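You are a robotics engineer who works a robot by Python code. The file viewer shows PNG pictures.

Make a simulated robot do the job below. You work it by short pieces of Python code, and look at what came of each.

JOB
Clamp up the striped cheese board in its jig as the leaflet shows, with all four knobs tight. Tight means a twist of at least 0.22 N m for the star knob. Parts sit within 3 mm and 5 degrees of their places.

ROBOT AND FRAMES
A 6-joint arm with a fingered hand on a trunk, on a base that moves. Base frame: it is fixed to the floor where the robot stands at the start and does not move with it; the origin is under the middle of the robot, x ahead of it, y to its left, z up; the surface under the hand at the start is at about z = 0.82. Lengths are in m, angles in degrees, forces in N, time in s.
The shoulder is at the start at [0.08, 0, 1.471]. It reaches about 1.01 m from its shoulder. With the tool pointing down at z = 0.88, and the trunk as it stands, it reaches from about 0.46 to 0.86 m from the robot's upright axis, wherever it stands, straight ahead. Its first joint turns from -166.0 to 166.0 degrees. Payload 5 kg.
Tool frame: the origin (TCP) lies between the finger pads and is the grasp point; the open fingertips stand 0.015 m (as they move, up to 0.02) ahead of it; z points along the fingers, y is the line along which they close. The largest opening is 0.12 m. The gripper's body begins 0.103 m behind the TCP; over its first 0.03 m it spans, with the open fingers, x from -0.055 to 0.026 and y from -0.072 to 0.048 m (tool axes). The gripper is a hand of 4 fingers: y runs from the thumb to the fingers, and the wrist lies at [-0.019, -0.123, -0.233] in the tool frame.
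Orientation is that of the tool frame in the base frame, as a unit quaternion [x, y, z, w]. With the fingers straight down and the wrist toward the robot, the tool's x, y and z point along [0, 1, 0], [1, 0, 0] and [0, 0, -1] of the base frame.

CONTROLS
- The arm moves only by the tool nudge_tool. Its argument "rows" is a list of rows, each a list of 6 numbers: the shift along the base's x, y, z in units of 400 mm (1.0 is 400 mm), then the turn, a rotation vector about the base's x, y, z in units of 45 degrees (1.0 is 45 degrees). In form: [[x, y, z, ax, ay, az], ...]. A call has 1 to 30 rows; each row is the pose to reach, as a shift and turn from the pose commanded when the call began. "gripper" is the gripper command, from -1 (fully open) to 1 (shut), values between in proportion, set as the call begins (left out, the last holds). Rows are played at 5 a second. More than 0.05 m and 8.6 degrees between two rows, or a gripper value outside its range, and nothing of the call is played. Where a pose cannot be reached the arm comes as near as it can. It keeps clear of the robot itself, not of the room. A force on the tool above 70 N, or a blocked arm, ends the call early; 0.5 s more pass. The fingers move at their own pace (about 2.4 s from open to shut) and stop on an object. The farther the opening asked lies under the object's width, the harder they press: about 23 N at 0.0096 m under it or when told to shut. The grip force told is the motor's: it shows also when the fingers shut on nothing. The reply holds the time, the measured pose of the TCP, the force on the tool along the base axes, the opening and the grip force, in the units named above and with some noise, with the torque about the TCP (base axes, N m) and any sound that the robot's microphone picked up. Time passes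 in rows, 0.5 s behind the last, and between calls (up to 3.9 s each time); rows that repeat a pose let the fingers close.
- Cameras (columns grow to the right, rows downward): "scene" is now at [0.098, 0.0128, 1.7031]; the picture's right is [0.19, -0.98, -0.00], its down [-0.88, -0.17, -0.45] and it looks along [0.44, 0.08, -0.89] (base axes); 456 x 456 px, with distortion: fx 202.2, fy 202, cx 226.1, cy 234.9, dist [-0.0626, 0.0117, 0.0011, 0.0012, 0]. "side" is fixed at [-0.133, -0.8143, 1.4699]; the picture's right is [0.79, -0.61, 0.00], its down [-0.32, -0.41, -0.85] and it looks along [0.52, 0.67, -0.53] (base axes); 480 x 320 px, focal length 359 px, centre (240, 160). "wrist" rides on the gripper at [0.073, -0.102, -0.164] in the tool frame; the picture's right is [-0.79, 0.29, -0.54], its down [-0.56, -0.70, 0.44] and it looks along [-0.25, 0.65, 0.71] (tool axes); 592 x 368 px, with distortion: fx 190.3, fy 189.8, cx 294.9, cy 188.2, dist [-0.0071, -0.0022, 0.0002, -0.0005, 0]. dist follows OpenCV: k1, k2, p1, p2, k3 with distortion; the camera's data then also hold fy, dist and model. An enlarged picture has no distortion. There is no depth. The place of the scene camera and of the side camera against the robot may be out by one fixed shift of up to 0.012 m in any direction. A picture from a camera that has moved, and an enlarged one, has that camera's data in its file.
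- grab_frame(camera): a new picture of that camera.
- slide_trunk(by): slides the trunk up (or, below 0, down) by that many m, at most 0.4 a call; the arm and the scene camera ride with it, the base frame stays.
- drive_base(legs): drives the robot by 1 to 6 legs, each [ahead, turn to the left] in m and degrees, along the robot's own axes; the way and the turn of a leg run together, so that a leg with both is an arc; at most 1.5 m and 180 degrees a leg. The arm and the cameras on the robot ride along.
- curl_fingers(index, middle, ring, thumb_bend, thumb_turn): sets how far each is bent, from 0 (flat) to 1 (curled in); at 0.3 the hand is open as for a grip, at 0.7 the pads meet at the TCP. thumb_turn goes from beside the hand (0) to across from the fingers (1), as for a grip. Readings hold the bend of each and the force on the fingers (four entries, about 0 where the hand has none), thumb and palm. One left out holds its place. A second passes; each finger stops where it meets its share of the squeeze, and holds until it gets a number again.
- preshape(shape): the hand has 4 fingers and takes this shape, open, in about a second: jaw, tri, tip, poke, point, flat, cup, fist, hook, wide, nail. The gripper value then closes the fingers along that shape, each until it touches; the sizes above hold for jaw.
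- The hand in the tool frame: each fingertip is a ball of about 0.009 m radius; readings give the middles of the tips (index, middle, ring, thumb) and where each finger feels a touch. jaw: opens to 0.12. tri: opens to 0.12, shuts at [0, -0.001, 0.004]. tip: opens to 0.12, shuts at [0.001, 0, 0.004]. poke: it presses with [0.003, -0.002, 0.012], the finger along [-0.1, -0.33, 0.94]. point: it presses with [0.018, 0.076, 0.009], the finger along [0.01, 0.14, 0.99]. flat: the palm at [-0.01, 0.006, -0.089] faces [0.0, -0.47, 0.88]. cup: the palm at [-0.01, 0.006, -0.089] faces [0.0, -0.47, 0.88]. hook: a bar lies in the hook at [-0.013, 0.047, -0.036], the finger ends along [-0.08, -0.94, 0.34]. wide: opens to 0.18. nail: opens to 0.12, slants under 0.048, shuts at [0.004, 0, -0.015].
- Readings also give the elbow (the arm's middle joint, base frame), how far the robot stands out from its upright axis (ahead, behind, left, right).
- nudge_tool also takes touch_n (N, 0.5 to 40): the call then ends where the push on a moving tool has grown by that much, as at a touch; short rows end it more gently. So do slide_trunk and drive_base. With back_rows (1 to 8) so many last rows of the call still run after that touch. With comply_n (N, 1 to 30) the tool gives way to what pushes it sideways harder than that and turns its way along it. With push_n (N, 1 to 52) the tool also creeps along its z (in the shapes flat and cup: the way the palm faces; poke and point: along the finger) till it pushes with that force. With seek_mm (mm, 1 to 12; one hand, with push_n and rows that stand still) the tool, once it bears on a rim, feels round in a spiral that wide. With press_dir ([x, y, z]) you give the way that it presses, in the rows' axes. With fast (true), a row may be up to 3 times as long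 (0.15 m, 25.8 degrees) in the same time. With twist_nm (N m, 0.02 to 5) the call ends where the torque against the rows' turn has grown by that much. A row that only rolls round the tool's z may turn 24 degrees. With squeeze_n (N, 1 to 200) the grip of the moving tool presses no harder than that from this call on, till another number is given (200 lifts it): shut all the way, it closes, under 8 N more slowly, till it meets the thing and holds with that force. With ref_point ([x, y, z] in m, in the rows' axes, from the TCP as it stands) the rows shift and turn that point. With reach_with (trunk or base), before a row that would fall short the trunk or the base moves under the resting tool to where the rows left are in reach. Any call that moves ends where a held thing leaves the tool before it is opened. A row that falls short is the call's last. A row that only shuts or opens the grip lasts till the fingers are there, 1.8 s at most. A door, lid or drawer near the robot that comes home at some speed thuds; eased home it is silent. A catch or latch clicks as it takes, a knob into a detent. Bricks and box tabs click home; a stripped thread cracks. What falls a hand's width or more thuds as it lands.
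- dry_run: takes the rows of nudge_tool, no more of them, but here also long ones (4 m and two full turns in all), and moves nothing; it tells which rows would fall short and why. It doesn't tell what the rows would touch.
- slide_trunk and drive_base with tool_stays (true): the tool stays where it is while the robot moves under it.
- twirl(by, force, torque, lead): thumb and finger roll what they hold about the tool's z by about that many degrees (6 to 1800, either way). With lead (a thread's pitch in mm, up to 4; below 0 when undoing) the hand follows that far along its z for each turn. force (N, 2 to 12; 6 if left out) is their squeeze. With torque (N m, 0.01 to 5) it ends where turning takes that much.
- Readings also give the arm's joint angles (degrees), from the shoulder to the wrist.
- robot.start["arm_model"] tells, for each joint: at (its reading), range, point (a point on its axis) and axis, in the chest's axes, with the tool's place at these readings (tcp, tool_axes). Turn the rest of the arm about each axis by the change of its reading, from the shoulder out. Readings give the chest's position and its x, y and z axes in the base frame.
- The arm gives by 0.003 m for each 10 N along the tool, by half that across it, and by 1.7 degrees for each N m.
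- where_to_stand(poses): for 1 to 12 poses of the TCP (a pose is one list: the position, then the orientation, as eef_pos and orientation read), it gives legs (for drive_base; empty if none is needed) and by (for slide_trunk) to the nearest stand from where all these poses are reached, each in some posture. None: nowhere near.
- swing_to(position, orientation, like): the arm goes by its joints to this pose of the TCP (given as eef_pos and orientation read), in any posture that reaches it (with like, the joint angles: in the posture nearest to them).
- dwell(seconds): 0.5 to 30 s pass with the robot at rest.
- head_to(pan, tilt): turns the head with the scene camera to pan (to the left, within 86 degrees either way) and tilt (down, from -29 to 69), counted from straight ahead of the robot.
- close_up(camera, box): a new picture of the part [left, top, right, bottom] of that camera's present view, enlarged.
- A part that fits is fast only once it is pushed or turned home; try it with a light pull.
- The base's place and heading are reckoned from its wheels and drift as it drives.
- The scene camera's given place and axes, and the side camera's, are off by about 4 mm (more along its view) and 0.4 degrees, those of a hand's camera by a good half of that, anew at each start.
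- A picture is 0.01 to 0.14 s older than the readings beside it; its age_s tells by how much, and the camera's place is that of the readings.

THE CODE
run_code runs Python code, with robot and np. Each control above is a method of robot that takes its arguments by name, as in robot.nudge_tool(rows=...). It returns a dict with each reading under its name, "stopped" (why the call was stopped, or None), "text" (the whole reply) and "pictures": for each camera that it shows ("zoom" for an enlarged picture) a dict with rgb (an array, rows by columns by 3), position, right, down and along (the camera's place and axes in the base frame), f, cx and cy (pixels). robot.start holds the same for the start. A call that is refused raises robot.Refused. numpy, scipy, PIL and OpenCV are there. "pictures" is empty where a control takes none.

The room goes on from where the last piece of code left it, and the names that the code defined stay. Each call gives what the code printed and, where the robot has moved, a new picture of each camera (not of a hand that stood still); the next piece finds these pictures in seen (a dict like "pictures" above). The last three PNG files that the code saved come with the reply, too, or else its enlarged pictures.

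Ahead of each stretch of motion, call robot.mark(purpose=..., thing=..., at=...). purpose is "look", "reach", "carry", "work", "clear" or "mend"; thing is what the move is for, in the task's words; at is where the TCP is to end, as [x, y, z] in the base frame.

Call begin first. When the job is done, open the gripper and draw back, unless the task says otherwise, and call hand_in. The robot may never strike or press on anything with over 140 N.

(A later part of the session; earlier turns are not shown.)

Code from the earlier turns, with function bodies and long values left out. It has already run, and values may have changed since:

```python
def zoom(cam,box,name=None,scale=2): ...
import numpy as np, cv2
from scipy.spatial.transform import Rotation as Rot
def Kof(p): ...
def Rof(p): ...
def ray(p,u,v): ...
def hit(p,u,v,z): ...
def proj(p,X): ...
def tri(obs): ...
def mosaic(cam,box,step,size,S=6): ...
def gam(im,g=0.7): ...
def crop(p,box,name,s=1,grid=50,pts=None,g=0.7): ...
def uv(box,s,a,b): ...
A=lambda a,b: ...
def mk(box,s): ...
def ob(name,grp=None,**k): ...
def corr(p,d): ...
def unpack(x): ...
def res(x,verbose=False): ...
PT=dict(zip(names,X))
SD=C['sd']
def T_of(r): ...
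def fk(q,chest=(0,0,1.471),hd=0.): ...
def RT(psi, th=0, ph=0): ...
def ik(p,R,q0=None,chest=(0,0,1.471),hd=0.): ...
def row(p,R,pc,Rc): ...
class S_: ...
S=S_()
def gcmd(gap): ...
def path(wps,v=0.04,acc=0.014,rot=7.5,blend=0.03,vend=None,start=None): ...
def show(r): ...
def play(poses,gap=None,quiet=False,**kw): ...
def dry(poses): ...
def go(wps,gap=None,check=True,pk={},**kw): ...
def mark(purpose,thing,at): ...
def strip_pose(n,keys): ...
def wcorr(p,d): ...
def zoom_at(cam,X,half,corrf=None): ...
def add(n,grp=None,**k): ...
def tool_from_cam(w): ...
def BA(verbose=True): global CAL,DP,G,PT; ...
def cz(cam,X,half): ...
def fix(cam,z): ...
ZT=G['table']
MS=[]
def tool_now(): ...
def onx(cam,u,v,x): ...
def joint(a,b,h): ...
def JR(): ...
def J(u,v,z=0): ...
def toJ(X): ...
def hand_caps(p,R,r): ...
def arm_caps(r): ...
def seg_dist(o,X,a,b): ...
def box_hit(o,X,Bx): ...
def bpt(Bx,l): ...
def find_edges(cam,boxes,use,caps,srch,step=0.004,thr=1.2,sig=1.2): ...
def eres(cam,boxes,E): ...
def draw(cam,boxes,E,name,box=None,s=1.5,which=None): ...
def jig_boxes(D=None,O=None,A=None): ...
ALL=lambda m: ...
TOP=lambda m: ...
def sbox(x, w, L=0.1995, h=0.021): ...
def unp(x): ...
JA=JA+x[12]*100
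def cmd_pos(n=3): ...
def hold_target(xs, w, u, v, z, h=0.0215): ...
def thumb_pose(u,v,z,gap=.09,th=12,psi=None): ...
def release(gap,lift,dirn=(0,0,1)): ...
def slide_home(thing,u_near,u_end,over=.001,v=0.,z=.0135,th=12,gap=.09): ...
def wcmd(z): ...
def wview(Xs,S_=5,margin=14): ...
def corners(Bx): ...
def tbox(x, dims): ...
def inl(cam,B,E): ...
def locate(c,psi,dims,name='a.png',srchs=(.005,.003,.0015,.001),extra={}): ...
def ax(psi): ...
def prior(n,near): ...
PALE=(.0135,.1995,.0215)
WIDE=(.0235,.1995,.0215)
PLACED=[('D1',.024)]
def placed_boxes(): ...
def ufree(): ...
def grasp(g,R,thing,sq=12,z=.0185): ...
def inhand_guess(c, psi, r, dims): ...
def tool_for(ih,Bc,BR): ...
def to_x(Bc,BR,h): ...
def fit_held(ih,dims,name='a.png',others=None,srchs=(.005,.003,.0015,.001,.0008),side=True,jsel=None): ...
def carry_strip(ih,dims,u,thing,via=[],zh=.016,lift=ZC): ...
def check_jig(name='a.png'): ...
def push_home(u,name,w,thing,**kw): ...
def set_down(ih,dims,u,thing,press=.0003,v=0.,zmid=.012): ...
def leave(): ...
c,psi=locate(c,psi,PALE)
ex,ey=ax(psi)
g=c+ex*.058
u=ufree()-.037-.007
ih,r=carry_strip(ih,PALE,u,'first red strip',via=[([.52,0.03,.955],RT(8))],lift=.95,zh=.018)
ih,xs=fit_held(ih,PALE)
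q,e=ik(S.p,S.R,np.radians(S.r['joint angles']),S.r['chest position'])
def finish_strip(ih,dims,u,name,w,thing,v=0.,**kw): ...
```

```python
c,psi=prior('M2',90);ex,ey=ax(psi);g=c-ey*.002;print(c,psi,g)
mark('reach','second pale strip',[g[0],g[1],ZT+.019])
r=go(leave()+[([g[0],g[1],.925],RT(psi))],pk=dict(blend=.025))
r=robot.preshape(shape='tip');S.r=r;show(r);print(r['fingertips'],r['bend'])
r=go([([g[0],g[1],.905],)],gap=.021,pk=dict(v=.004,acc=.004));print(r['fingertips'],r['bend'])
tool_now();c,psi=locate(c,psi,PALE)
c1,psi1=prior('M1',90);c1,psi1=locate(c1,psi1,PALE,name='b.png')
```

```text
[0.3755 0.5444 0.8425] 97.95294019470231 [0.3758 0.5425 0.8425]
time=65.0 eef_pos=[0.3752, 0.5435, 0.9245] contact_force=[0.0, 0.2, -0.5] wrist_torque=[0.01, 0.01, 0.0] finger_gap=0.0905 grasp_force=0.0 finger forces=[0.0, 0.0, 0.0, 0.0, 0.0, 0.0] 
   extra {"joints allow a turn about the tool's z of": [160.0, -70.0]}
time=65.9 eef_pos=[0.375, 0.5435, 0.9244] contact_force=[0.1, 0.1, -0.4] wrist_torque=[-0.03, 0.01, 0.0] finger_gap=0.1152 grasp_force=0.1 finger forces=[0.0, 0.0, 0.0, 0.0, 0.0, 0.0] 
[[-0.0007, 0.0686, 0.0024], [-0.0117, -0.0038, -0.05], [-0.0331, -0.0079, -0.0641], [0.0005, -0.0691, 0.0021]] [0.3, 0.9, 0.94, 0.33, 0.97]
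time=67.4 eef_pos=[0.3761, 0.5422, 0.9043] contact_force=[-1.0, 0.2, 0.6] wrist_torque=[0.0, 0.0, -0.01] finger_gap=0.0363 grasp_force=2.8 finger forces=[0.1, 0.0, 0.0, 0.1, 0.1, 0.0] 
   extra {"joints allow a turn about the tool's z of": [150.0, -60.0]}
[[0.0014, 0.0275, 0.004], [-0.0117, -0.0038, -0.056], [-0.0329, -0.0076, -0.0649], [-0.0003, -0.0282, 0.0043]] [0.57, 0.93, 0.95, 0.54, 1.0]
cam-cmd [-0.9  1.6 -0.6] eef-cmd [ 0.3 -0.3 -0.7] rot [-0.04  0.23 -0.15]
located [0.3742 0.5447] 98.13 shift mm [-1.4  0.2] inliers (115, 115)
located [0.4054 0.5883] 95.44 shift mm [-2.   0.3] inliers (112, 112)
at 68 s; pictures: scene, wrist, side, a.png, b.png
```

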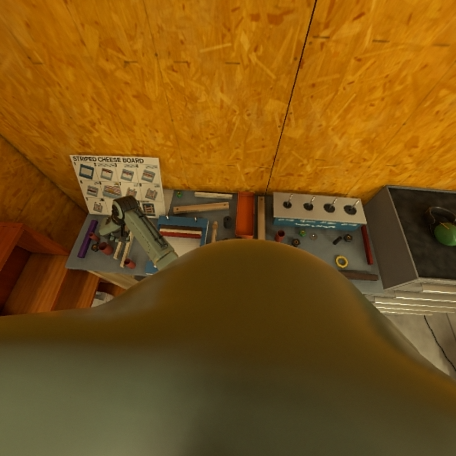

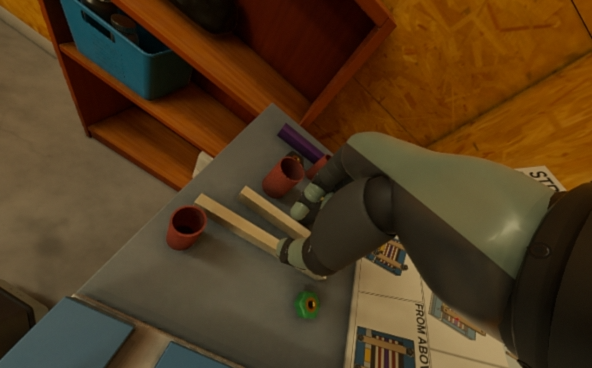

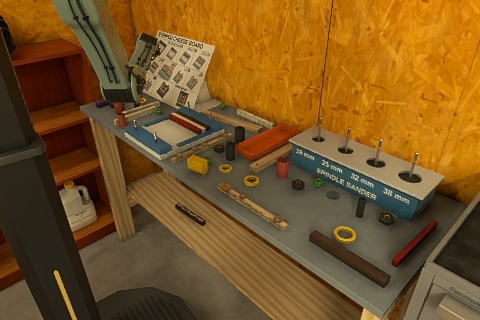

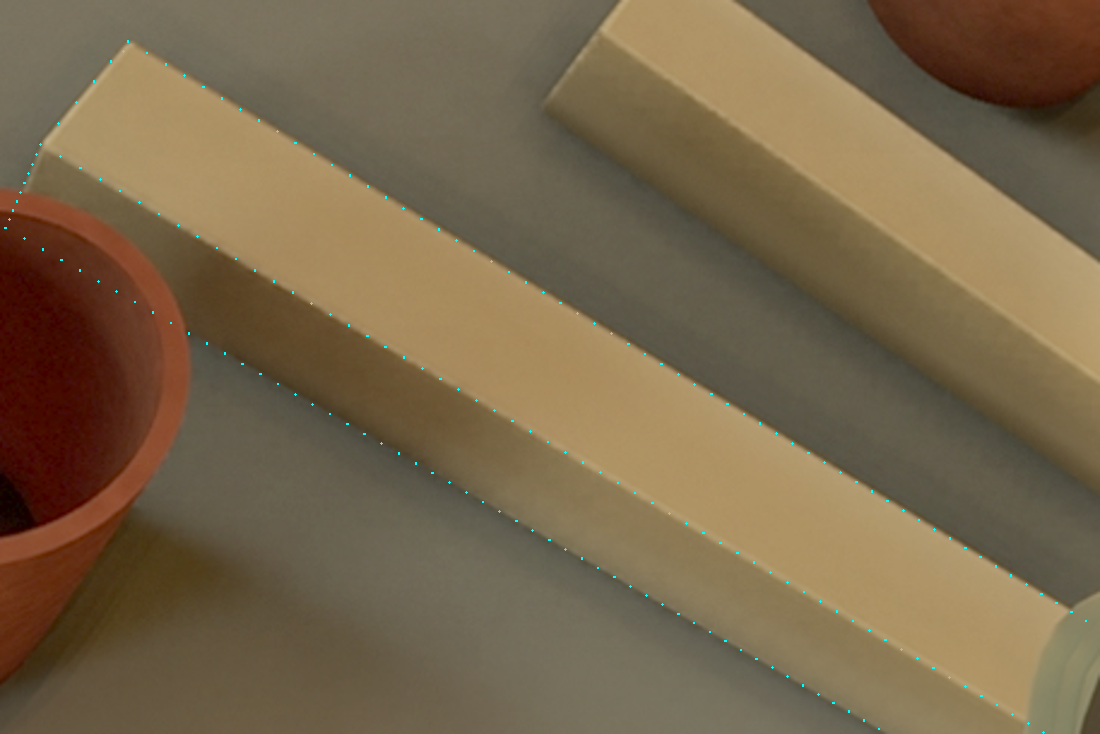

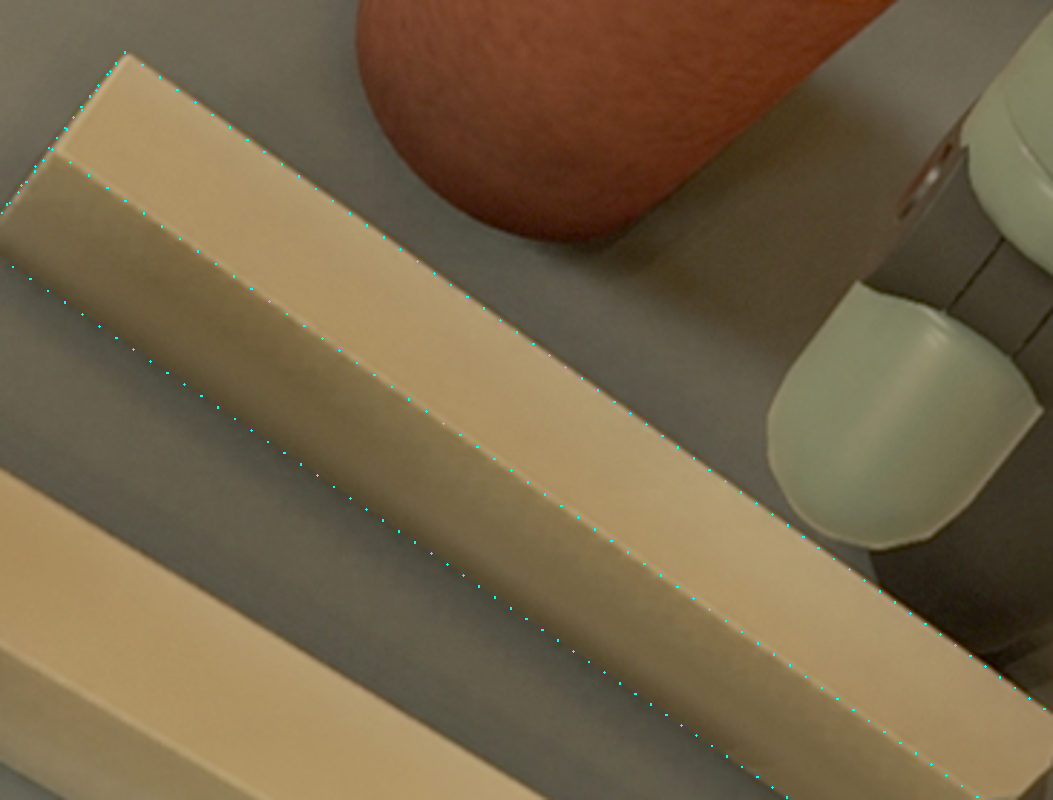

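```python
ex,ey=ax(psi);g=c-ey*.0018+ex*.0005
mark('reach','second pale strip',[g[0],g[1],ZT+.0195])
r=go([([g[0],g[1],ZT+.0195],RT(psi))],pk=dict(v=.012,acc=.006,vend=.003),gap=.021)
if np.linalg.norm(r['contact_force'])>2.5 or max(r['finger forces'])>.7: raise RuntimeError('touch')
r=play([(S.p,S.R)],gap=0.,squeeze_n=14);print(r['fingertips'])
ih=inhand_guess(c,psi,r,PALE);ih[0][1]=0;print(ih)
u=ufree()-.028-.007
ih,r=carry_strip(ih,PALE,u,'second pale strip',zh=.02)
ih,xs=fit_held(ih,PALE);tool_now()
```

```text
time=69.8 eef_pos=[0.3732, 0.5437, 0.842] contact_force=[-0.4, 0.3, -0.2] wrist_torque=[-0.02, -0.01, 0.02] finger_gap=0.0233 grasp_force=0.1 finger forces=[0.0, 0.1, 0.0, 0.1, 0.1, 0.0] 
   extra {"joints allow a turn about the tool's z of": [130.0, -40.0]}
time=71.3 eef_pos=[0.3732, 0.5438, 0.8418] contact_force=[0.7, -0.5, 0.0] wrist_torque=[0.04, 0.01, -0.02] finger_gap=0.014 grasp_force=13.8 finger forces=[11.1, 0.0, 0.0, 0.0, 11.0, 0.1] 
   extra {'mean force': [0.05, -0.09, 0.02], 'touch': [[0.002, 0.0081, 0.0033], None, None, [0.0008, -0.0055, 0.0022]], "joints allow a turn about the tool's z of": [130.0, -40.0]}
[[0.0029, 0.0147, 0.0038], [-0.0109, -0.0044, -0.0616], [-0.0326, -0.0084, -0.0723], [0.0, -0.0125, 0.0033]]
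(array([-0.0005,  0.    ,  0.0087]), array([[ 0.,  1., -0.],
       [ 1., -0.,  0.],
       [ 0., -0., -1.]]))
time=75.7 eef_pos=[0.4326, 0.3046, 0.877] contact_force=[0.1, 0.0, -1.0] wrist_torque=[0.01, -0.01, 0.0] finger_gap=0.0135 grasp_force=13.8 finger forces=[11.1, 0.1, 0.1, 0.0, 11.0, 0.0] 
   extra {'touch': [[0.0021, 0.008, 0.0044], None, None, [0.0009, -0.0056, 0.0029]], "joints allow a turn about the tool's z of": [70.0, -150.0]}
held u,v,z [-83.1  -1.3  17.8] yaw,pitch,roll [ 3.08 -0.24  3.45] cam [ 0.2 -1.7 -0.2  2.5 -1.2  0.1] inl (263, 295) (147, 147) (147, 157)
cam-cmd [ 1.4 -1.1 -2.3] eef-cmd [ 0.7 -2.5 -1.3] rot [-0.08 -0.05 -0.06]
at 76 s; pictures: scene, wrist, side, a.png
```

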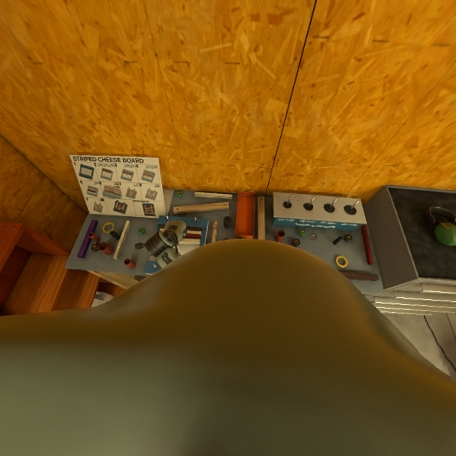

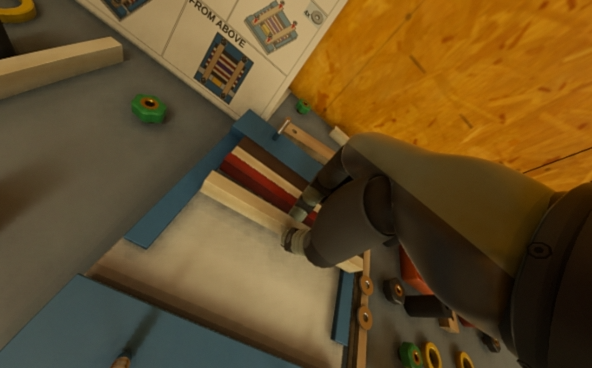

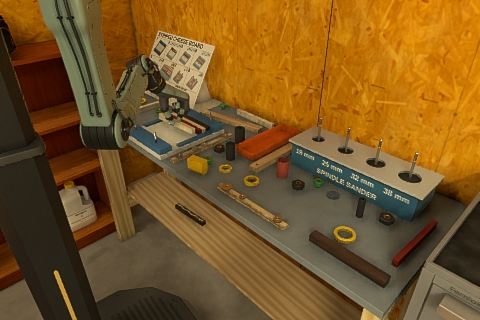

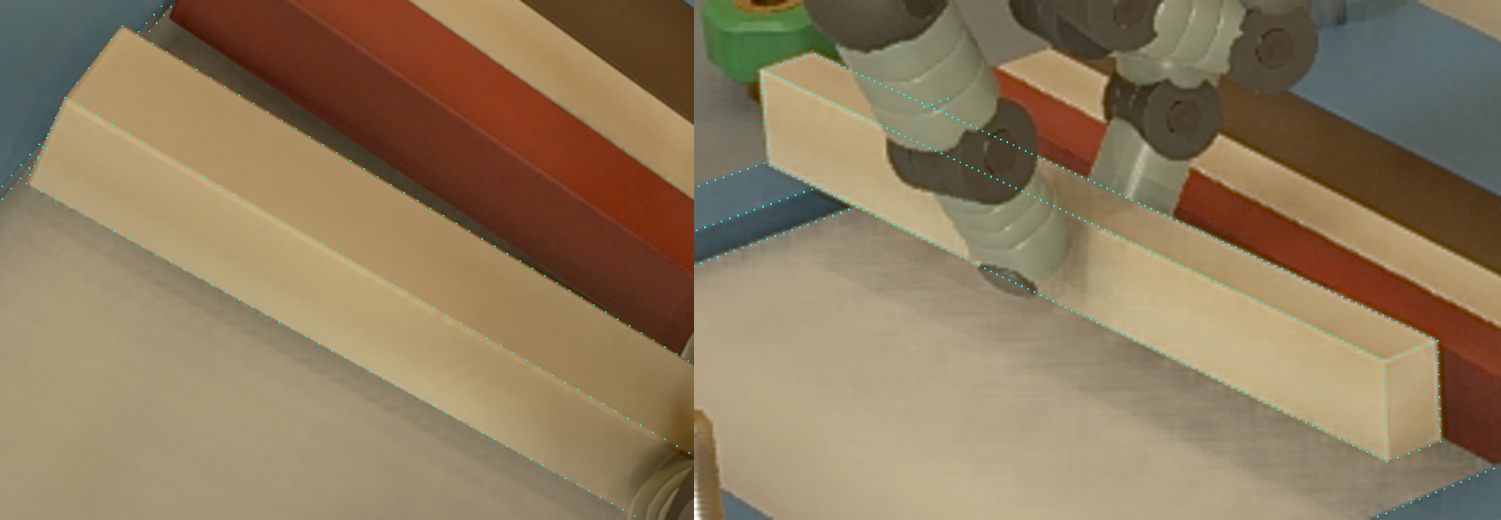

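```python
def push_home(u,name,w,thing,rel=.006,**kw):
    mark('work',thing,thumb_pose(ufree()-w-.009,0,.0135)[0])
    release(w+rel,.024)
    r=slide_home(thing,u-w/2,ufree()-w,**kw);PLACED.append((name,w));check_jig()
finish_strip(ih,PALE,u,'M2',.014,'second pale strip',v=-.0011,rel=.009)
```

```text
time=78.0 eef_pos=[0.4295, 0.3077, 0.8601] contact_force=[0.0, 0.4, 0.0] wrist_torque=[0.0, 0.0, 0.01] finger_gap=0.0135 grasp_force=13.8 finger forces=[10.9, 0.0, 0.0, 0.1, 10.8, 0.0] 
   extra {'touch': [[0.0024, 0.0077, 0.0039], None, None, [0.0006, -0.0065, 0.0031]], "joints allow a turn about the tool's z of": [70.0, -160.0]}
time=80.2 eef_pos=[0.4291, 0.3067, 0.8836] contact_force=[0.3, -0.3, 0.0] wrist_torque=[0.0, 0.01, 0.0] finger_gap=0.0251 grasp_force=0.2 finger forces=[0.0, 0.0, 0.0, 0.0, 0.0, 0.0] 
   extra {"joints allow a turn about the tool's z of": [60.0, -150.0]}
time=83.4 eef_pos=[0.4977, 0.313, 0.8671] contact_force=[-1.6, -0.2, 0.3] wrist_torque=[0.02, 0.01, 0.0] finger_gap=0.0886 grasp_force=0.0 finger forces=[0.0, 0.0, 0.0, 0.0, 1.6, 0.0] 
   extra {'touch': [None, None, None, [-0.0003, -0.0481, 0.0048]], "joints allow a turn about the tool's z of": [110.0, -190.0]}
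5 9 [[0.0002, 0.0539, 0.0055], [-0.0124, -0.0031, -0.0563], [-0.0332, -0.008, -0.0654], [0.0002, -0.0561, 0.0035]] thumb [-73.8   0.2  13.7]
at 83 s; pictures: scene, wrist, side, a.png
```

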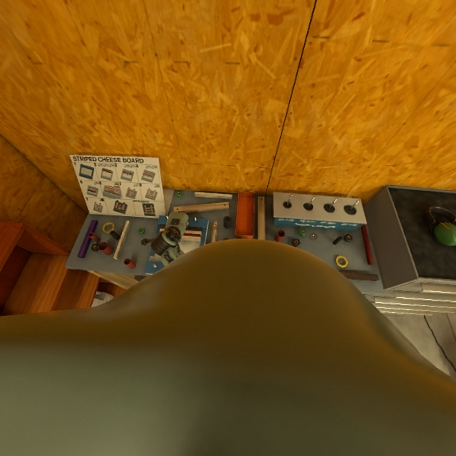

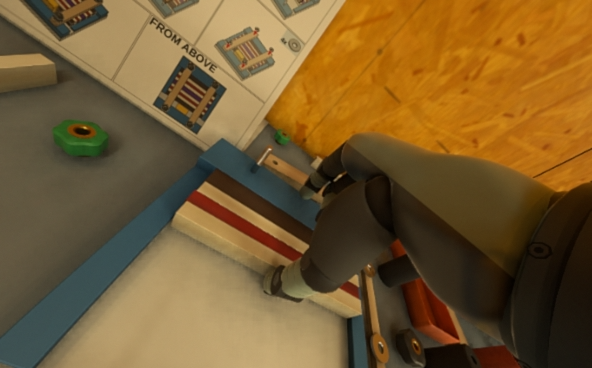

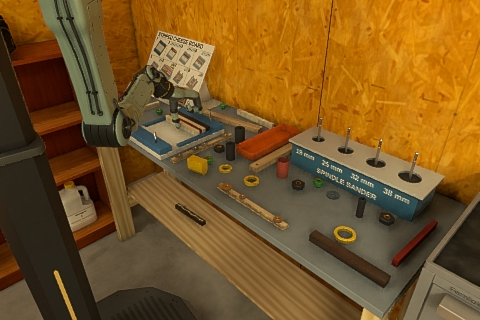

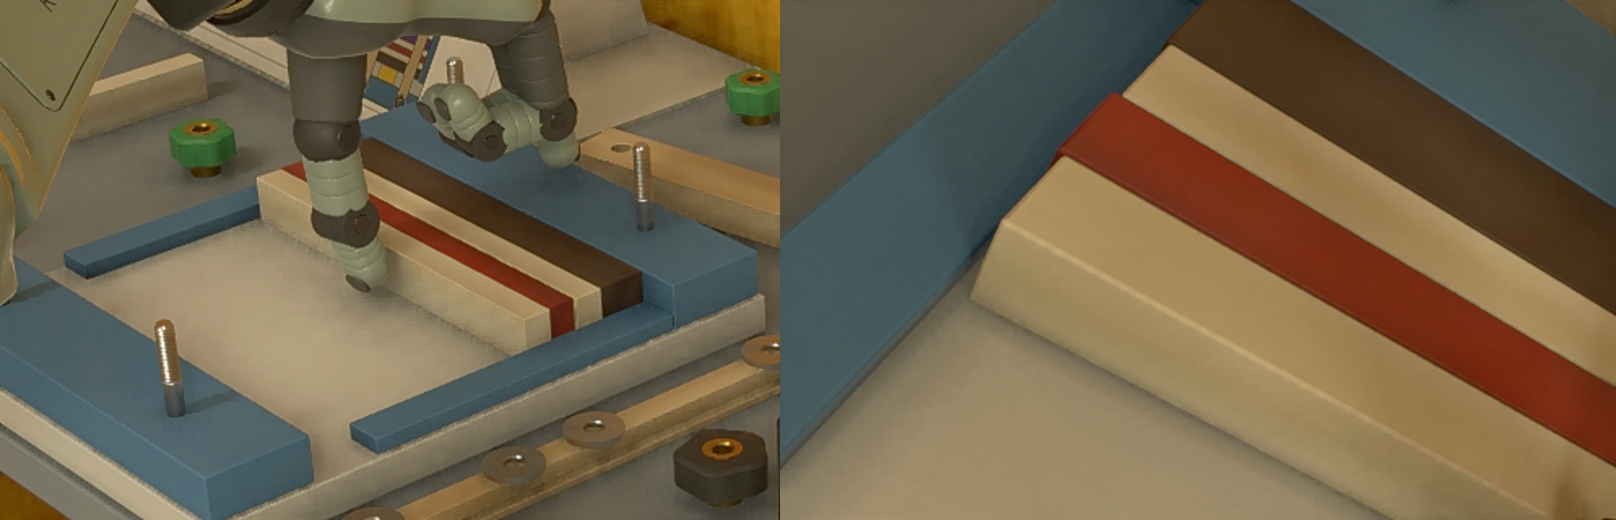

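```python
def hand_model(yf,yt,shape='jaw'):
    def lerp(a,b,t):return np.array(a)+(np.array(b)-np.array(a))*t
    caps=[];t=(yf-.016)/(.0685-.016)
    F=[(.008,.005,(.025,-.0133),(.0605,-.013),(.035,-.041),(.049,-.043),(.031,-.087),.004),(-.014,.004,(.033,-.009),(.076,-.014),(.05,-.04),(.07,-.05),(.037,-.095),0),(-.036,0,(.029,-.015),(.0725,-.017),(.046,-.042),(.069,-.049),(.037,-.092),0)]
    for i,(x,z,d0,d1,p0,p1,m,dx) in enumerate(F):
        if shape=='tip' and i>0:
            tip=np.array([x+.002,-.005,-.06]);dip=np.array([x,.008,-.043]);pip=np.array([x,.042,-.045])
        else:
            tip=np.array([x if shape=='jaw' else .001,yf,z]);dip=np.r_[tip[0]+dx*.7,lerp(d0,d1,t)];pip=np.r_[x+dx-(0 if shape=='jaw' else .004),lerp(p0,p1,t)]
        mcp=np.r_[x+dx,m];n=['index','middle','ring'][i]
        caps+=[(n,tip,dip,.009,.0105),(n,dip,pip,.0105,.0115),(n,pip,mcp,.0115,.013)]
    t=(-yt-.0207)/(.0686-.0207);tip=np.array([0,yt,.003]);ip=np.r_[.0025,lerp((-.0346,-.0234),(-.0635,-.0225),t)];m=np.r_[.004,lerp((-.0455,-.0615),(-.055,-.063),t)]
    caps+=[('thumb',tip,ip,.0095,.013),('thumb',ip,m,.013,.015),('thumb',m,np.array([.004,-.048,-.115]),.016,.019)]
    for x in(-.04,-.015,.01):caps+=[('palm',np.array([x,.034,-.1]),np.array([x*.7-.005,-.05,-.14]),.017,.022)]
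    caps+=[('wrist',np.array([-.019,-.07,-.16]),np.array([-.019,-.123,-.233]),.04,.06),('camera',np.array([.073,-.102,-.164]),np.array([.073,-.11,-.175]),.02,.02)]
    P=[];Rr=[];N=[]
    for n,a,b,r0,r1 in caps:
        for s in np.linspace(0,1,9):P.append(a+(b-a)*s);Rr.append(r0+(r1-r0)*s);N.append(n)
    return np.array(P),np.array(Rr),N
CYL={n:(PT[n][:2].copy(),r,h) for n,r,h in[('slv1',.0113,.0585),('slv2',.021,.0585),('slv3',.0145,.0585),('slv4',.018,.0585),('drum1',.0125,.059),('drum2',.019,.059),('drum3',.016,.059),('drum4',.0095,.059),
 ('K1',.021,.022),('K2',.021,.022),('K3',.021,.022),('K4',.021,.022),('g1',.0165,.022),('g2',.0165,.022),('g3',.0165,.022),('g4',.0165,.022),('ring1',.027,.009),('ring2',.029,.009),('ring3',.02,.009),('ring4',.024,.009),
 ('sFL',.004,.081),('sFR',.004,.081),('sNL',.004,.081),('sNR',.004,.081)]}
def bbox(c,psi,dims,z0=None):return (np.array([c[0],c[1],(ZT if z0 is None else z0)+dims[2]/2]),Rot.from_euler('z',psi,degrees=True).as_matrix(),np.array(dims)/2)
OB=dict(wall=bbox([.7955+.25*.995,.047+.25*.1],5.8,(.5,3,2),0),sander=bbox(np.mean([PT['SS_'+k] for k in('fr','br','bl','fl')],0),5.8,(.139,.43,.089)),
  tray=bbox([.6545,.0255],5.8,(.256,.086,.028)),cab=bbox([.66,-.632-.25],4.4,(.5,.5,.97),0),jigbase=bbox(J(-.093,0),JA,(.287,.247,.018)),**jig_boxes())
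for n,d in[('M1',PALE),('M4',PALE),('R2',PALE),('P',WIDE),('D2',WIDE)]:OB[n]=bbox(*prior(n,0 if n in('M4','D2') else 90),d)
def caul_pose(a,b):
    d=PT[a]-PT[b];return (PT[a]+PT[b])/2,np.degrees(np.arctan2(d[1],d[0]))-90
CAUL=(.0315,.279,.0175)
OB['C1']=bbox(*caul_pose('C1_hl','C1_hr'),CAUL);OB['C2']=bbox(*caul_pose('C2_hf','C2_hn'),CAUL)
def clear(p,R,yf,yt,shape='jaw',skip=(),n=4,lim=.02):
    P,Rr,N=hand_model(yf,yt,shape);X=np.array(p)+P@R.T;out=[]
    for k,(c,r,h) in CYL.items():
        if k in skip:continue
        a=np.linalg.norm(X[:,:2]-c,axis=1)-r;b=X[:,2]-(ZT+h)
        d=np.hypot(np.maximum(a,0),np.maximum(b,0))+np.minimum(np.maximum(a,b),0)-Rr;i=d.argmin();out.append((d[i],k,N[i]))
    for k,(c,Rb,h) in OB.items():
        if k in skip:continue
        q=np.abs((X-c)@Rb)-h;d=np.linalg.norm(np.maximum(q,0),axis=1)+np.minimum(q.max(1),0)-Rr;i=d.argmin();out.append((d[i],k,N[i]))
    d=X[:,2]-Rr-ZT;out.append((d.min(),'bench',N[d.argmin()]))
    return [(round(float(a)*1000,1),b,c) for a,b,c in sorted(out)[:n] if a<lim]
c,psi=prior('P',90);ex,ey=ax(psi);print(c,psi)
for off in(.022,.027,.032,.04,-.033):
  for th in(0,5,8):
    g=c+ex*off+ey*.002;g[2]=ZT+.019;R=RT(psi,th)
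    need=None
    for dz in np.arange(0,.31,.025):
        q,e=ik(g,R,np.radians([-64,50,0,40,30,-40,-55]),(0,0,1.471-dz))
        if e<1e-4 and np.degrees(q[3])>24:need=round(dz,3);break
    print(off,th,'trunk',need,clear(g,R,.0255,-.0255,skip=['P']))
```

```text
[0.3799 0.7635 0.8424] 97.23793827686262
0.022 0 trunk 0.2 [(0.6, 'slv1', 'thumb'), (5.0, 'bench', 'index'), (7.3, 'K1', 'thumb')]
0.022 5 trunk 0.15 [(-0.2, 'slv1', 'thumb'), (4.3, 'bench', 'thumb'), (5.1, 'K1', 'thumb')]
0.022 8 trunk 0.15 [(-0.2, 'slv1', 'thumb'), (3.0, 'bench', 'thumb'), (3.6, 'K1', 'thumb')]
0.027 0 trunk 0.175 [(4.8, 'K1', 'thumb'), (5.0, 'bench', 'index'), (5.5, 'slv1', 'thumb')]
0.027 5 trunk 0.15 [(2.5, 'K1', 'thumb'), (4.3, 'bench', 'thumb'), (4.8, 'slv1', 'thumb')]
0.027 8 trunk 0.125 [(1.1, 'K1', 'thumb'), (3.0, 'bench', 'thumb'), (4.8, 'slv1', 'thumb')]
0.032 0 trunk 0.175 [(2.7, 'K1', 'thumb'), (5.0, 'bench', 'index'), (10.4, 'slv1', 'thumb')]
0.032 5 trunk 0.15 [(0.4, 'K1', 'thumb'), (4.3, 'bench', 'thumb'), (9.8, 'slv1', 'thumb')]
0.032 8 trunk 0.125 [(-1.0, 'K1', 'thumb'), (3.0, 'bench', 'thumb'), (9.8, 'slv1', 'thumb')]
0.04 0 trunk 0.175 [(0.6, 'K1', 'thumb'), (5.0, 'bench', 'index'), (18.2, 'slv1', 'thumb')]
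0.04 5 trunk 0.125 [(-1.5, 'K1', 'thumb'), (4.3, 'bench', 'thumb'), (17.8, 'slv1', 'thumb')]
0.04 8 trunk 0.125 [(-3.1, 'K1', 'thumb'), (3.0, 'bench', 'thumb'), (17.8, 'slv1', 'thumb')]
-0.033 0 trunk None [(5.0, 'bench', 'index'), (5.3, 'slv1', 'thumb')]
-0.033 5 trunk 0.275 [(4.3, 'bench', 'thumb'), (4.6, 'slv1', 'thumb')]
-0.033 8 trunk 0.25 [(3.0, 'bench', 'thumb'), (4.3, 'slv1', 'thumb')]
at 83 s; pictures: none, as the robot has not moved
```

```python
def trunk(by,**kw):
    r=robot.slide_trunk(by=by,**kw);S.r=r;show(r);exp=S.p+([0,0,by] if not kw.get('tool_stays') else 0);S.p=cmd_pos();print('trunk',r['trunk travel left (down, up)'],'cmd-exp',((S.p-exp)*1000).round(1));return r
def shape(s):
    r=robot.preshape(shape=s);S.r=r;show(r);return r
g=c+ex*.027+ey*.003
mark('reach','purple strip',[g[0],g[1],ZT+.019])
r=go(leave()+[([.42,.52,1.0],RT(55,2)),([g[0],g[1],1.075],RT(psi,1))],pk=dict(blend=.04))
shape('jaw')
r=play(path([([g[0],g[1],1.068],)],v=.002,acc=.002),gap=.032)
trunk(-.18)
tool_now();c,psi=locate(c,psi,WIDE)
cw=wcmd(wview([S.p,J(-.15,.45,0),J(-.05,.4,0)]));H,W=cw['rgb'].shape[:2]
crop(cw,[0,0,W,H],'b.png',min(1000/W,800/H),0,pts=proj(cw,[PT['K1'],PT['slv1'],PT['slv2']]))
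```

```text
time=87.4 eef_pos=[0.3519, 0.7612, 1.0729] contact_force=[0.1, -0.1, -0.5] wrist_torque=[0.01, 0.0, 0.03] finger_gap=0.0919 grasp_force=0.2 finger forces=[0.1, 0.0, 0.0, 0.1, 0.1, 0.1] 
   extra {"joints allow a turn about the tool's z of": [80.0, -10.0]}
time=88.3 eef_pos=[0.3522, 0.7614, 1.0727] contact_force=[-0.2, 0.4, 0.2] wrist_torque=[0.01, 0.03, 0.02] finger_gap=0.1106 grasp_force=0.1 finger forces=[0.0, 0.1, 0.0, 0.0, 0.1, 0.0] 
time=89.7 eef_pos=[0.3539, 0.7629, 1.0684] contact_force=[0.5, 0.3, -0.2] wrist_torque=[-0.01, -0.01, -0.01] finger_gap=0.049 grasp_force=0.0 finger forces=[0.0, 0.1, 0.0, 0.0, 0.0, 0.1] 
   extra {"joints allow a turn about the tool's z of": [80.0, -10.0]}
time=92.5 eef_pos=[0.3528, 0.7626, 0.8902] contact_force=[0.3, 0.6, -1.0] wrist_torque=[0.01, 0.01, 0.01] finger_gap=0.0327 grasp_force=0.1 finger forces=[0.0, 0.0, 0.0, 0.1, 0.1, 0.0] 
trunk [-0.57, 0.27] cmd-exp [ 0.2 -0.2  0.1]
cam-cmd [-0.4  0.6  0.7] eef-cmd [-0.1 -0.2  2.1] rot [ 0.14  0.33 -0.34]
located [0.3784 0.7631] 97.49 shift mm [-1.4 -0.4] inliers (91, 91)
at 92 s; pictures: scene, wrist, side, a.png, b.png
```

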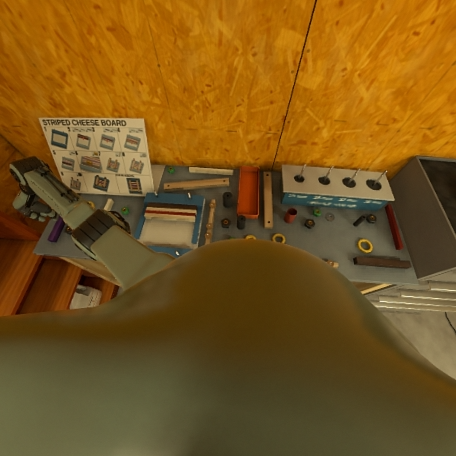

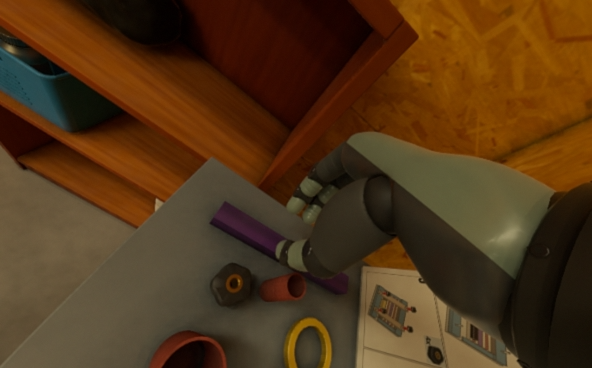

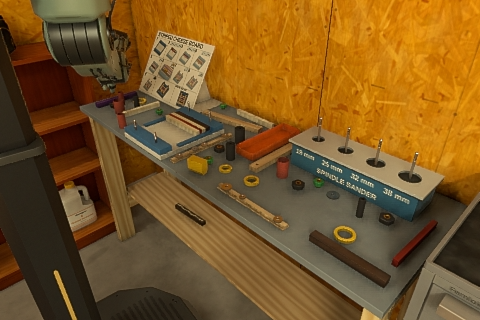

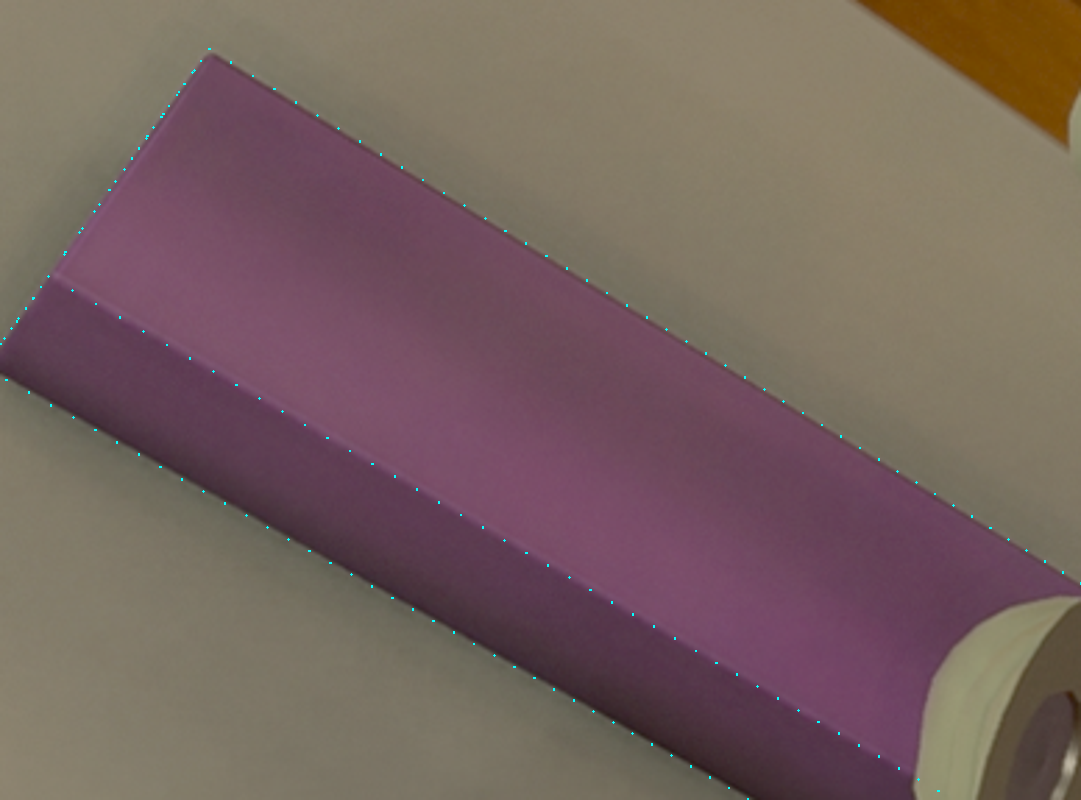

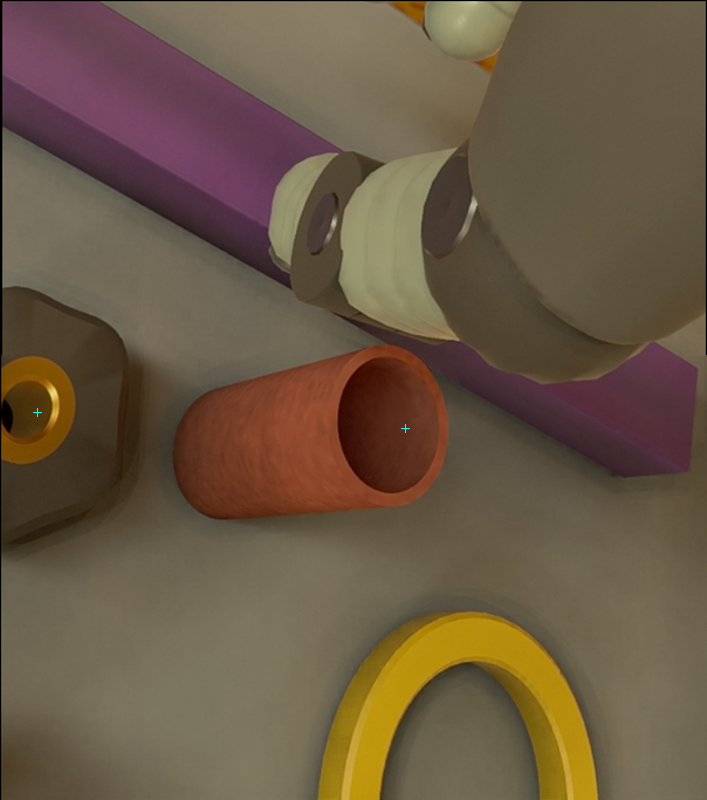

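```python
SC1=mosaic('scene',[120,160,420,275],(55,55),(70,70))
ex,ey=ax(psi);g=c+ex*.027+ey*.0025
r=grasp(g,RT(psi,1),'purple strip',sq=14,z=.019)
ih=inhand_guess(c,psi,r,WIDE);print(ih)
u=ufree()-.034-.012
mark('carry','purple strip',J(u,.027,.019))
trunk(.18)
p,R=tool_for(ih,J(u,0,.02+WIDE[2]/2),JR());print(R[:,1])
r=go([([.39,.55,.99],RT(60)),([p[0],p[1],.94],R),(p,)],pk=dict(blend=.035,vend=.009))
ih,xs=fit_held(ih,WIDE);tool_now()
```

```text
time=93.9 eef_pos=[0.3505, 0.7629, 0.8414] contact_force=[0.4, 0.3, -0.2] wrist_torque=[0.0, -0.04, 0.03] finger_gap=0.0328 grasp_force=0.0 finger forces=[0.1, 0.1, 0.1, 0.1, 0.0, 0.0] 
   extra {"joints allow a turn about the tool's z of": [70.0, 0.0]}
time=95.0 eef_pos=[0.3516, 0.7632, 0.8406] contact_force=[0.0, -0.2, 0.7] wrist_torque=[-0.01, -0.03, 0.02] finger_gap=0.0189 grasp_force=14.3 finger forces=[4.6, 1.3, 1.5, 0.0, 7.6, 0.0] 
   extra {'mean force': [0.43, 0.05, 0.48], 'touch': [[0.0076, 0.0101, 0.0055], [-0.0145, 0.0099, 0.0045], [-0.0343, 0.01, -0.0005], [-0.0003, -0.0141, 0.0039]], "joints allow a turn about the tool's z of": [70.0, 0.0]}
(array([-0.027 , -0.0021,  0.0082]), array([[-0.0025,  1.    , -0.    ],
       [ 0.9998,  0.0025,  0.0175],
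       [ 0.0175, -0.    , -0.9998]]))
time=97.6 eef_pos=[0.3513, 0.7632, 1.02] contact_force=[-0.6, 0.3, -1.2] wrist_torque=[-0.04, 0.0, -0.03] finger_gap=0.0186 grasp_force=14.3 finger forces=[8.6, 3.0, 1.7, 0.0, 13.5, 0.1] 
   extra {'touch': [[0.0068, 0.0111, 0.005], [-0.0145, 0.0101, 0.0042], [-0.0354, 0.009, 0.0003], [0.0, -0.0131, 0.0043]]}
trunk [-0.75, 0.09] cmd-exp [-0.4  0.2  0. ]
[0.9944 0.1042 0.0175]
time=101.6 eef_pos=[0.4068, 0.3318, 0.8769] contact_force=[0.2, -0.4, -1.3] wrist_torque=[0.04, 0.03, -0.01] finger_gap=0.0175 grasp_force=13.8 finger forces=[8.0, 3.1, 2.4, 0.0, 13.3, 0.1] 
   extra {'touch': [[0.0091, 0.0118, 0.0047], [-0.0135, 0.0093, 0.004], [-0.0354, 0.0099, 0.0], [-0.0004, -0.0132, 0.0039]], "joints allow a turn about the tool's z of": [60.0, -150.0]}
held u,v,z [-109.9   -0.5   18.2] yaw,pitch,roll [-1.5   1.13  1.17] cam [-0.1  0.3 -0.   4.2 -3.  -6.1] inl (280, 326) (137, 141) (134, 147)
cam-cmd [ 0.5  1.  -0.9] eef-cmd [ 0.6  0.7 -0.9] rot [ 0.43  0.04 -0.4 ]
at 102 s; pictures: scene, wrist, side, a.png
```

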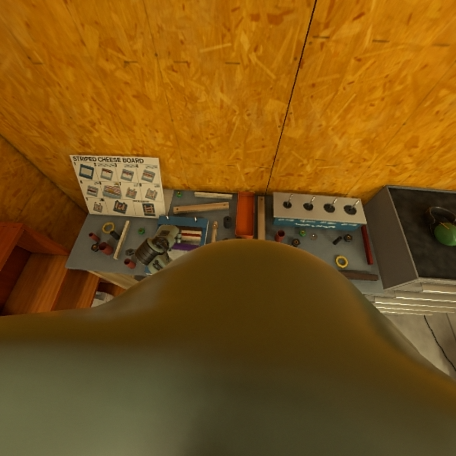

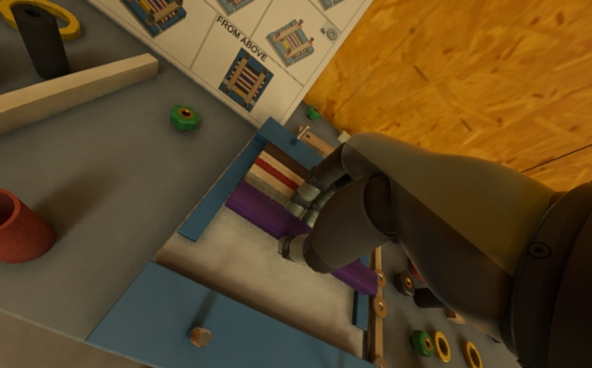

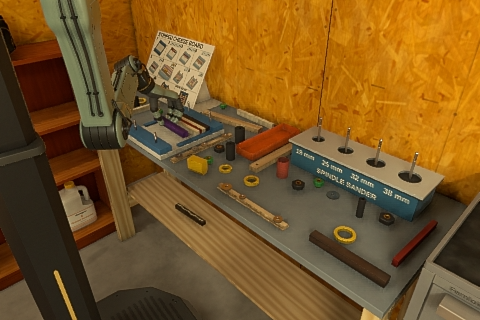

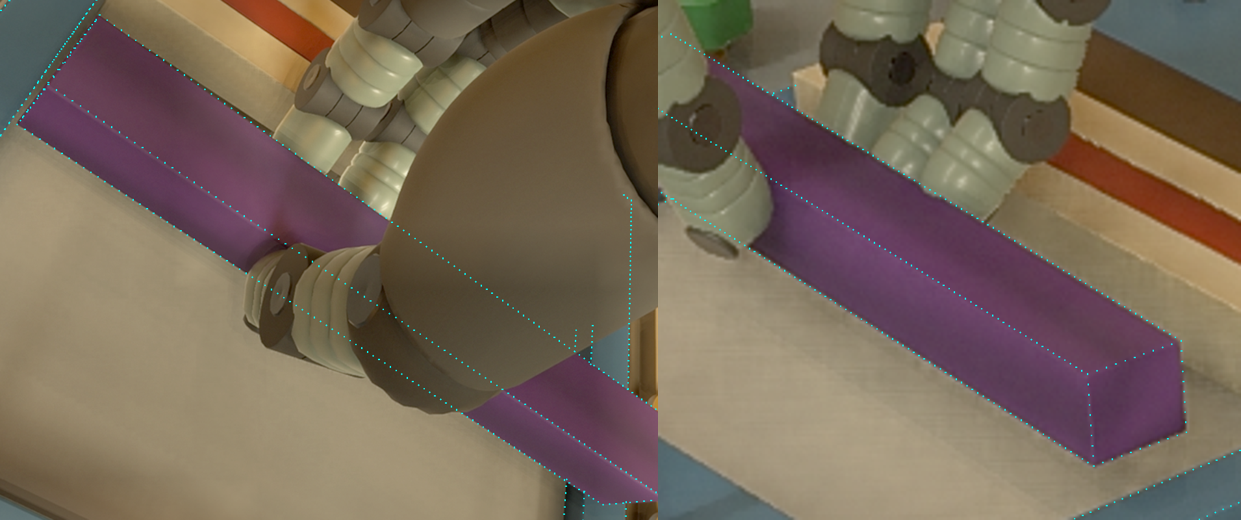

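```python
OB.pop('P')
finish_strip(ih,WIDE,u,'P',.024,'purple strip',v=.0002)
```

```text
time=103.7 eef_pos=[0.4036, 0.3323, 0.8581] contact_force=[0.2, 0.2, 0.0] wrist_torque=[0.07, -0.01, -0.01] finger_gap=0.017 grasp_force=14.0 finger forces=[8.8, 2.8, 1.9, 0.1, 13.0, 0.1] 
   extra {'touch': [[0.0083, 0.0109, 0.0053], [-0.0142, 0.0098, 0.0042], [-0.0352, 0.0106, 0.0002], [0.0003, -0.0127, 0.0041]], "joints allow a turn about the tool's z of": [70.0, -160.0]}
time=105.6 eef_pos=[0.4036, 0.332, 0.8827] contact_force=[0.1, -0.5, -0.4] wrist_torque=[0.0, -0.02, -0.02] finger_gap=0.0289 grasp_force=0.1 finger forces=[0.1, 0.1, 0.0, 0.0, 0.0, 0.0] 
   extra {"joints allow a turn about the tool's z of": [60.0, -150.0]}
time=108.9 eef_pos=[0.4739, 0.3097, 0.8669] contact_force=[-0.4, 0.0, -0.1] wrist_torque=[-0.01, -0.02, 0.0] finger_gap=0.0934 grasp_force=0.0 finger forces=[0.0, 0.0, 0.0, 0.0, 1.6, 0.1] 
   extra {'touch': [None, None, None, [-0.0007, -0.0476, 0.0054]], "joints allow a turn about the tool's z of": [100.0, -170.0]}
5 10 [[0.0088, 0.054, 0.0049], [-0.0144, 0.0538, 0.0052], [-0.0356, 0.0555, 0.0015], [-0.0007, -0.0573, 0.0028]] thumb [-99.1  -0.7  14.2]
at 109 s; pictures: scene, wrist, side, a.png
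```

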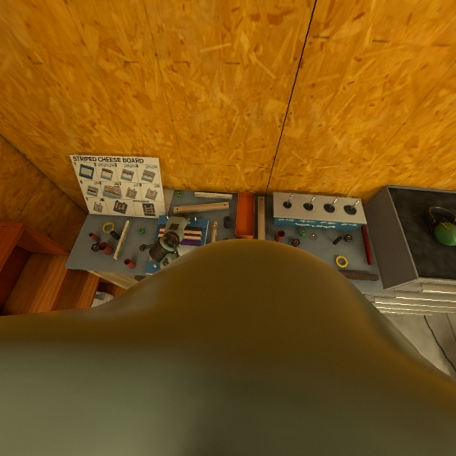

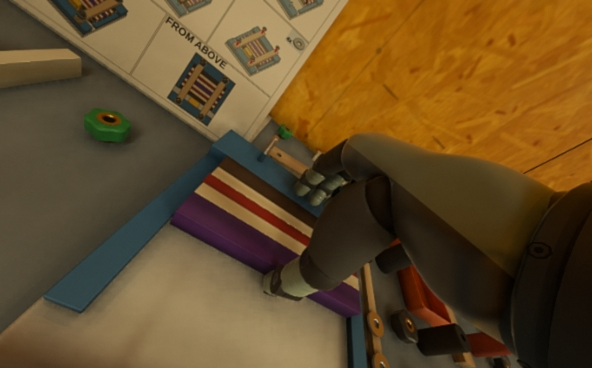

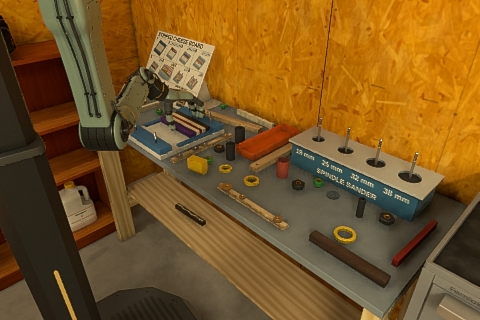

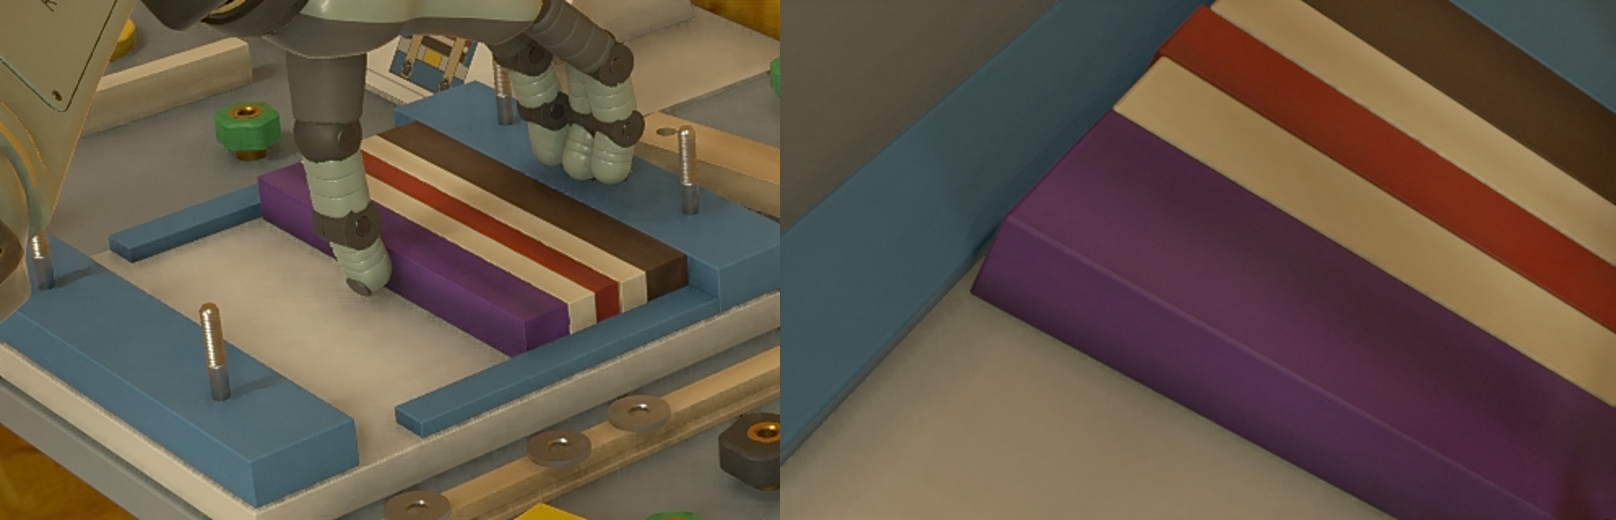

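```python
c,psi=prior('M1',90);ex,ey=ax(psi)
for off in(-.036,-.040,-.044,-.048):
    g=c+ex*off-ey*.002;g[2]=ZT+.019
    print(off,clear(g,RT(psi),.0215,-.0215,skip=['M1']),ik(g,RT(psi),np.radians([-52,32,0,52,28,-59,-52]))[1].round(4))
SCn=fix('scene',SC1);H,W=SCn['rgb'].shape[:2]
P=proj(SCn,[[.4,-.45,.83],[.8,-.7,.97]]);print(P,W,H)
crop(SCn,[1400,100,W,800],'a.png',1.4,50)
crop(SD,[1850,700,2417,1499],'b.png',1.1,50)
```

```text
-0.036 [(-8.0, 'drum1', 'index'), (5.0, 'bench', 'index')] 0.0
-0.04 [(-4.1, 'drum1', 'index'), (5.0, 'bench', 'index')] 0.0
-0.044 [(-0.2, 'drum1', 'index'), (5.0, 'bench', 'index')] 0.0
-0.048 [(3.8, 'drum1', 'index'), (5.0, 'bench', 'index')] 0.0
[[1541.7706  701.3336]
 [2031.3818   79.536 ]] 2140 1193
at 109 s; pictures: a.png, b.png
```

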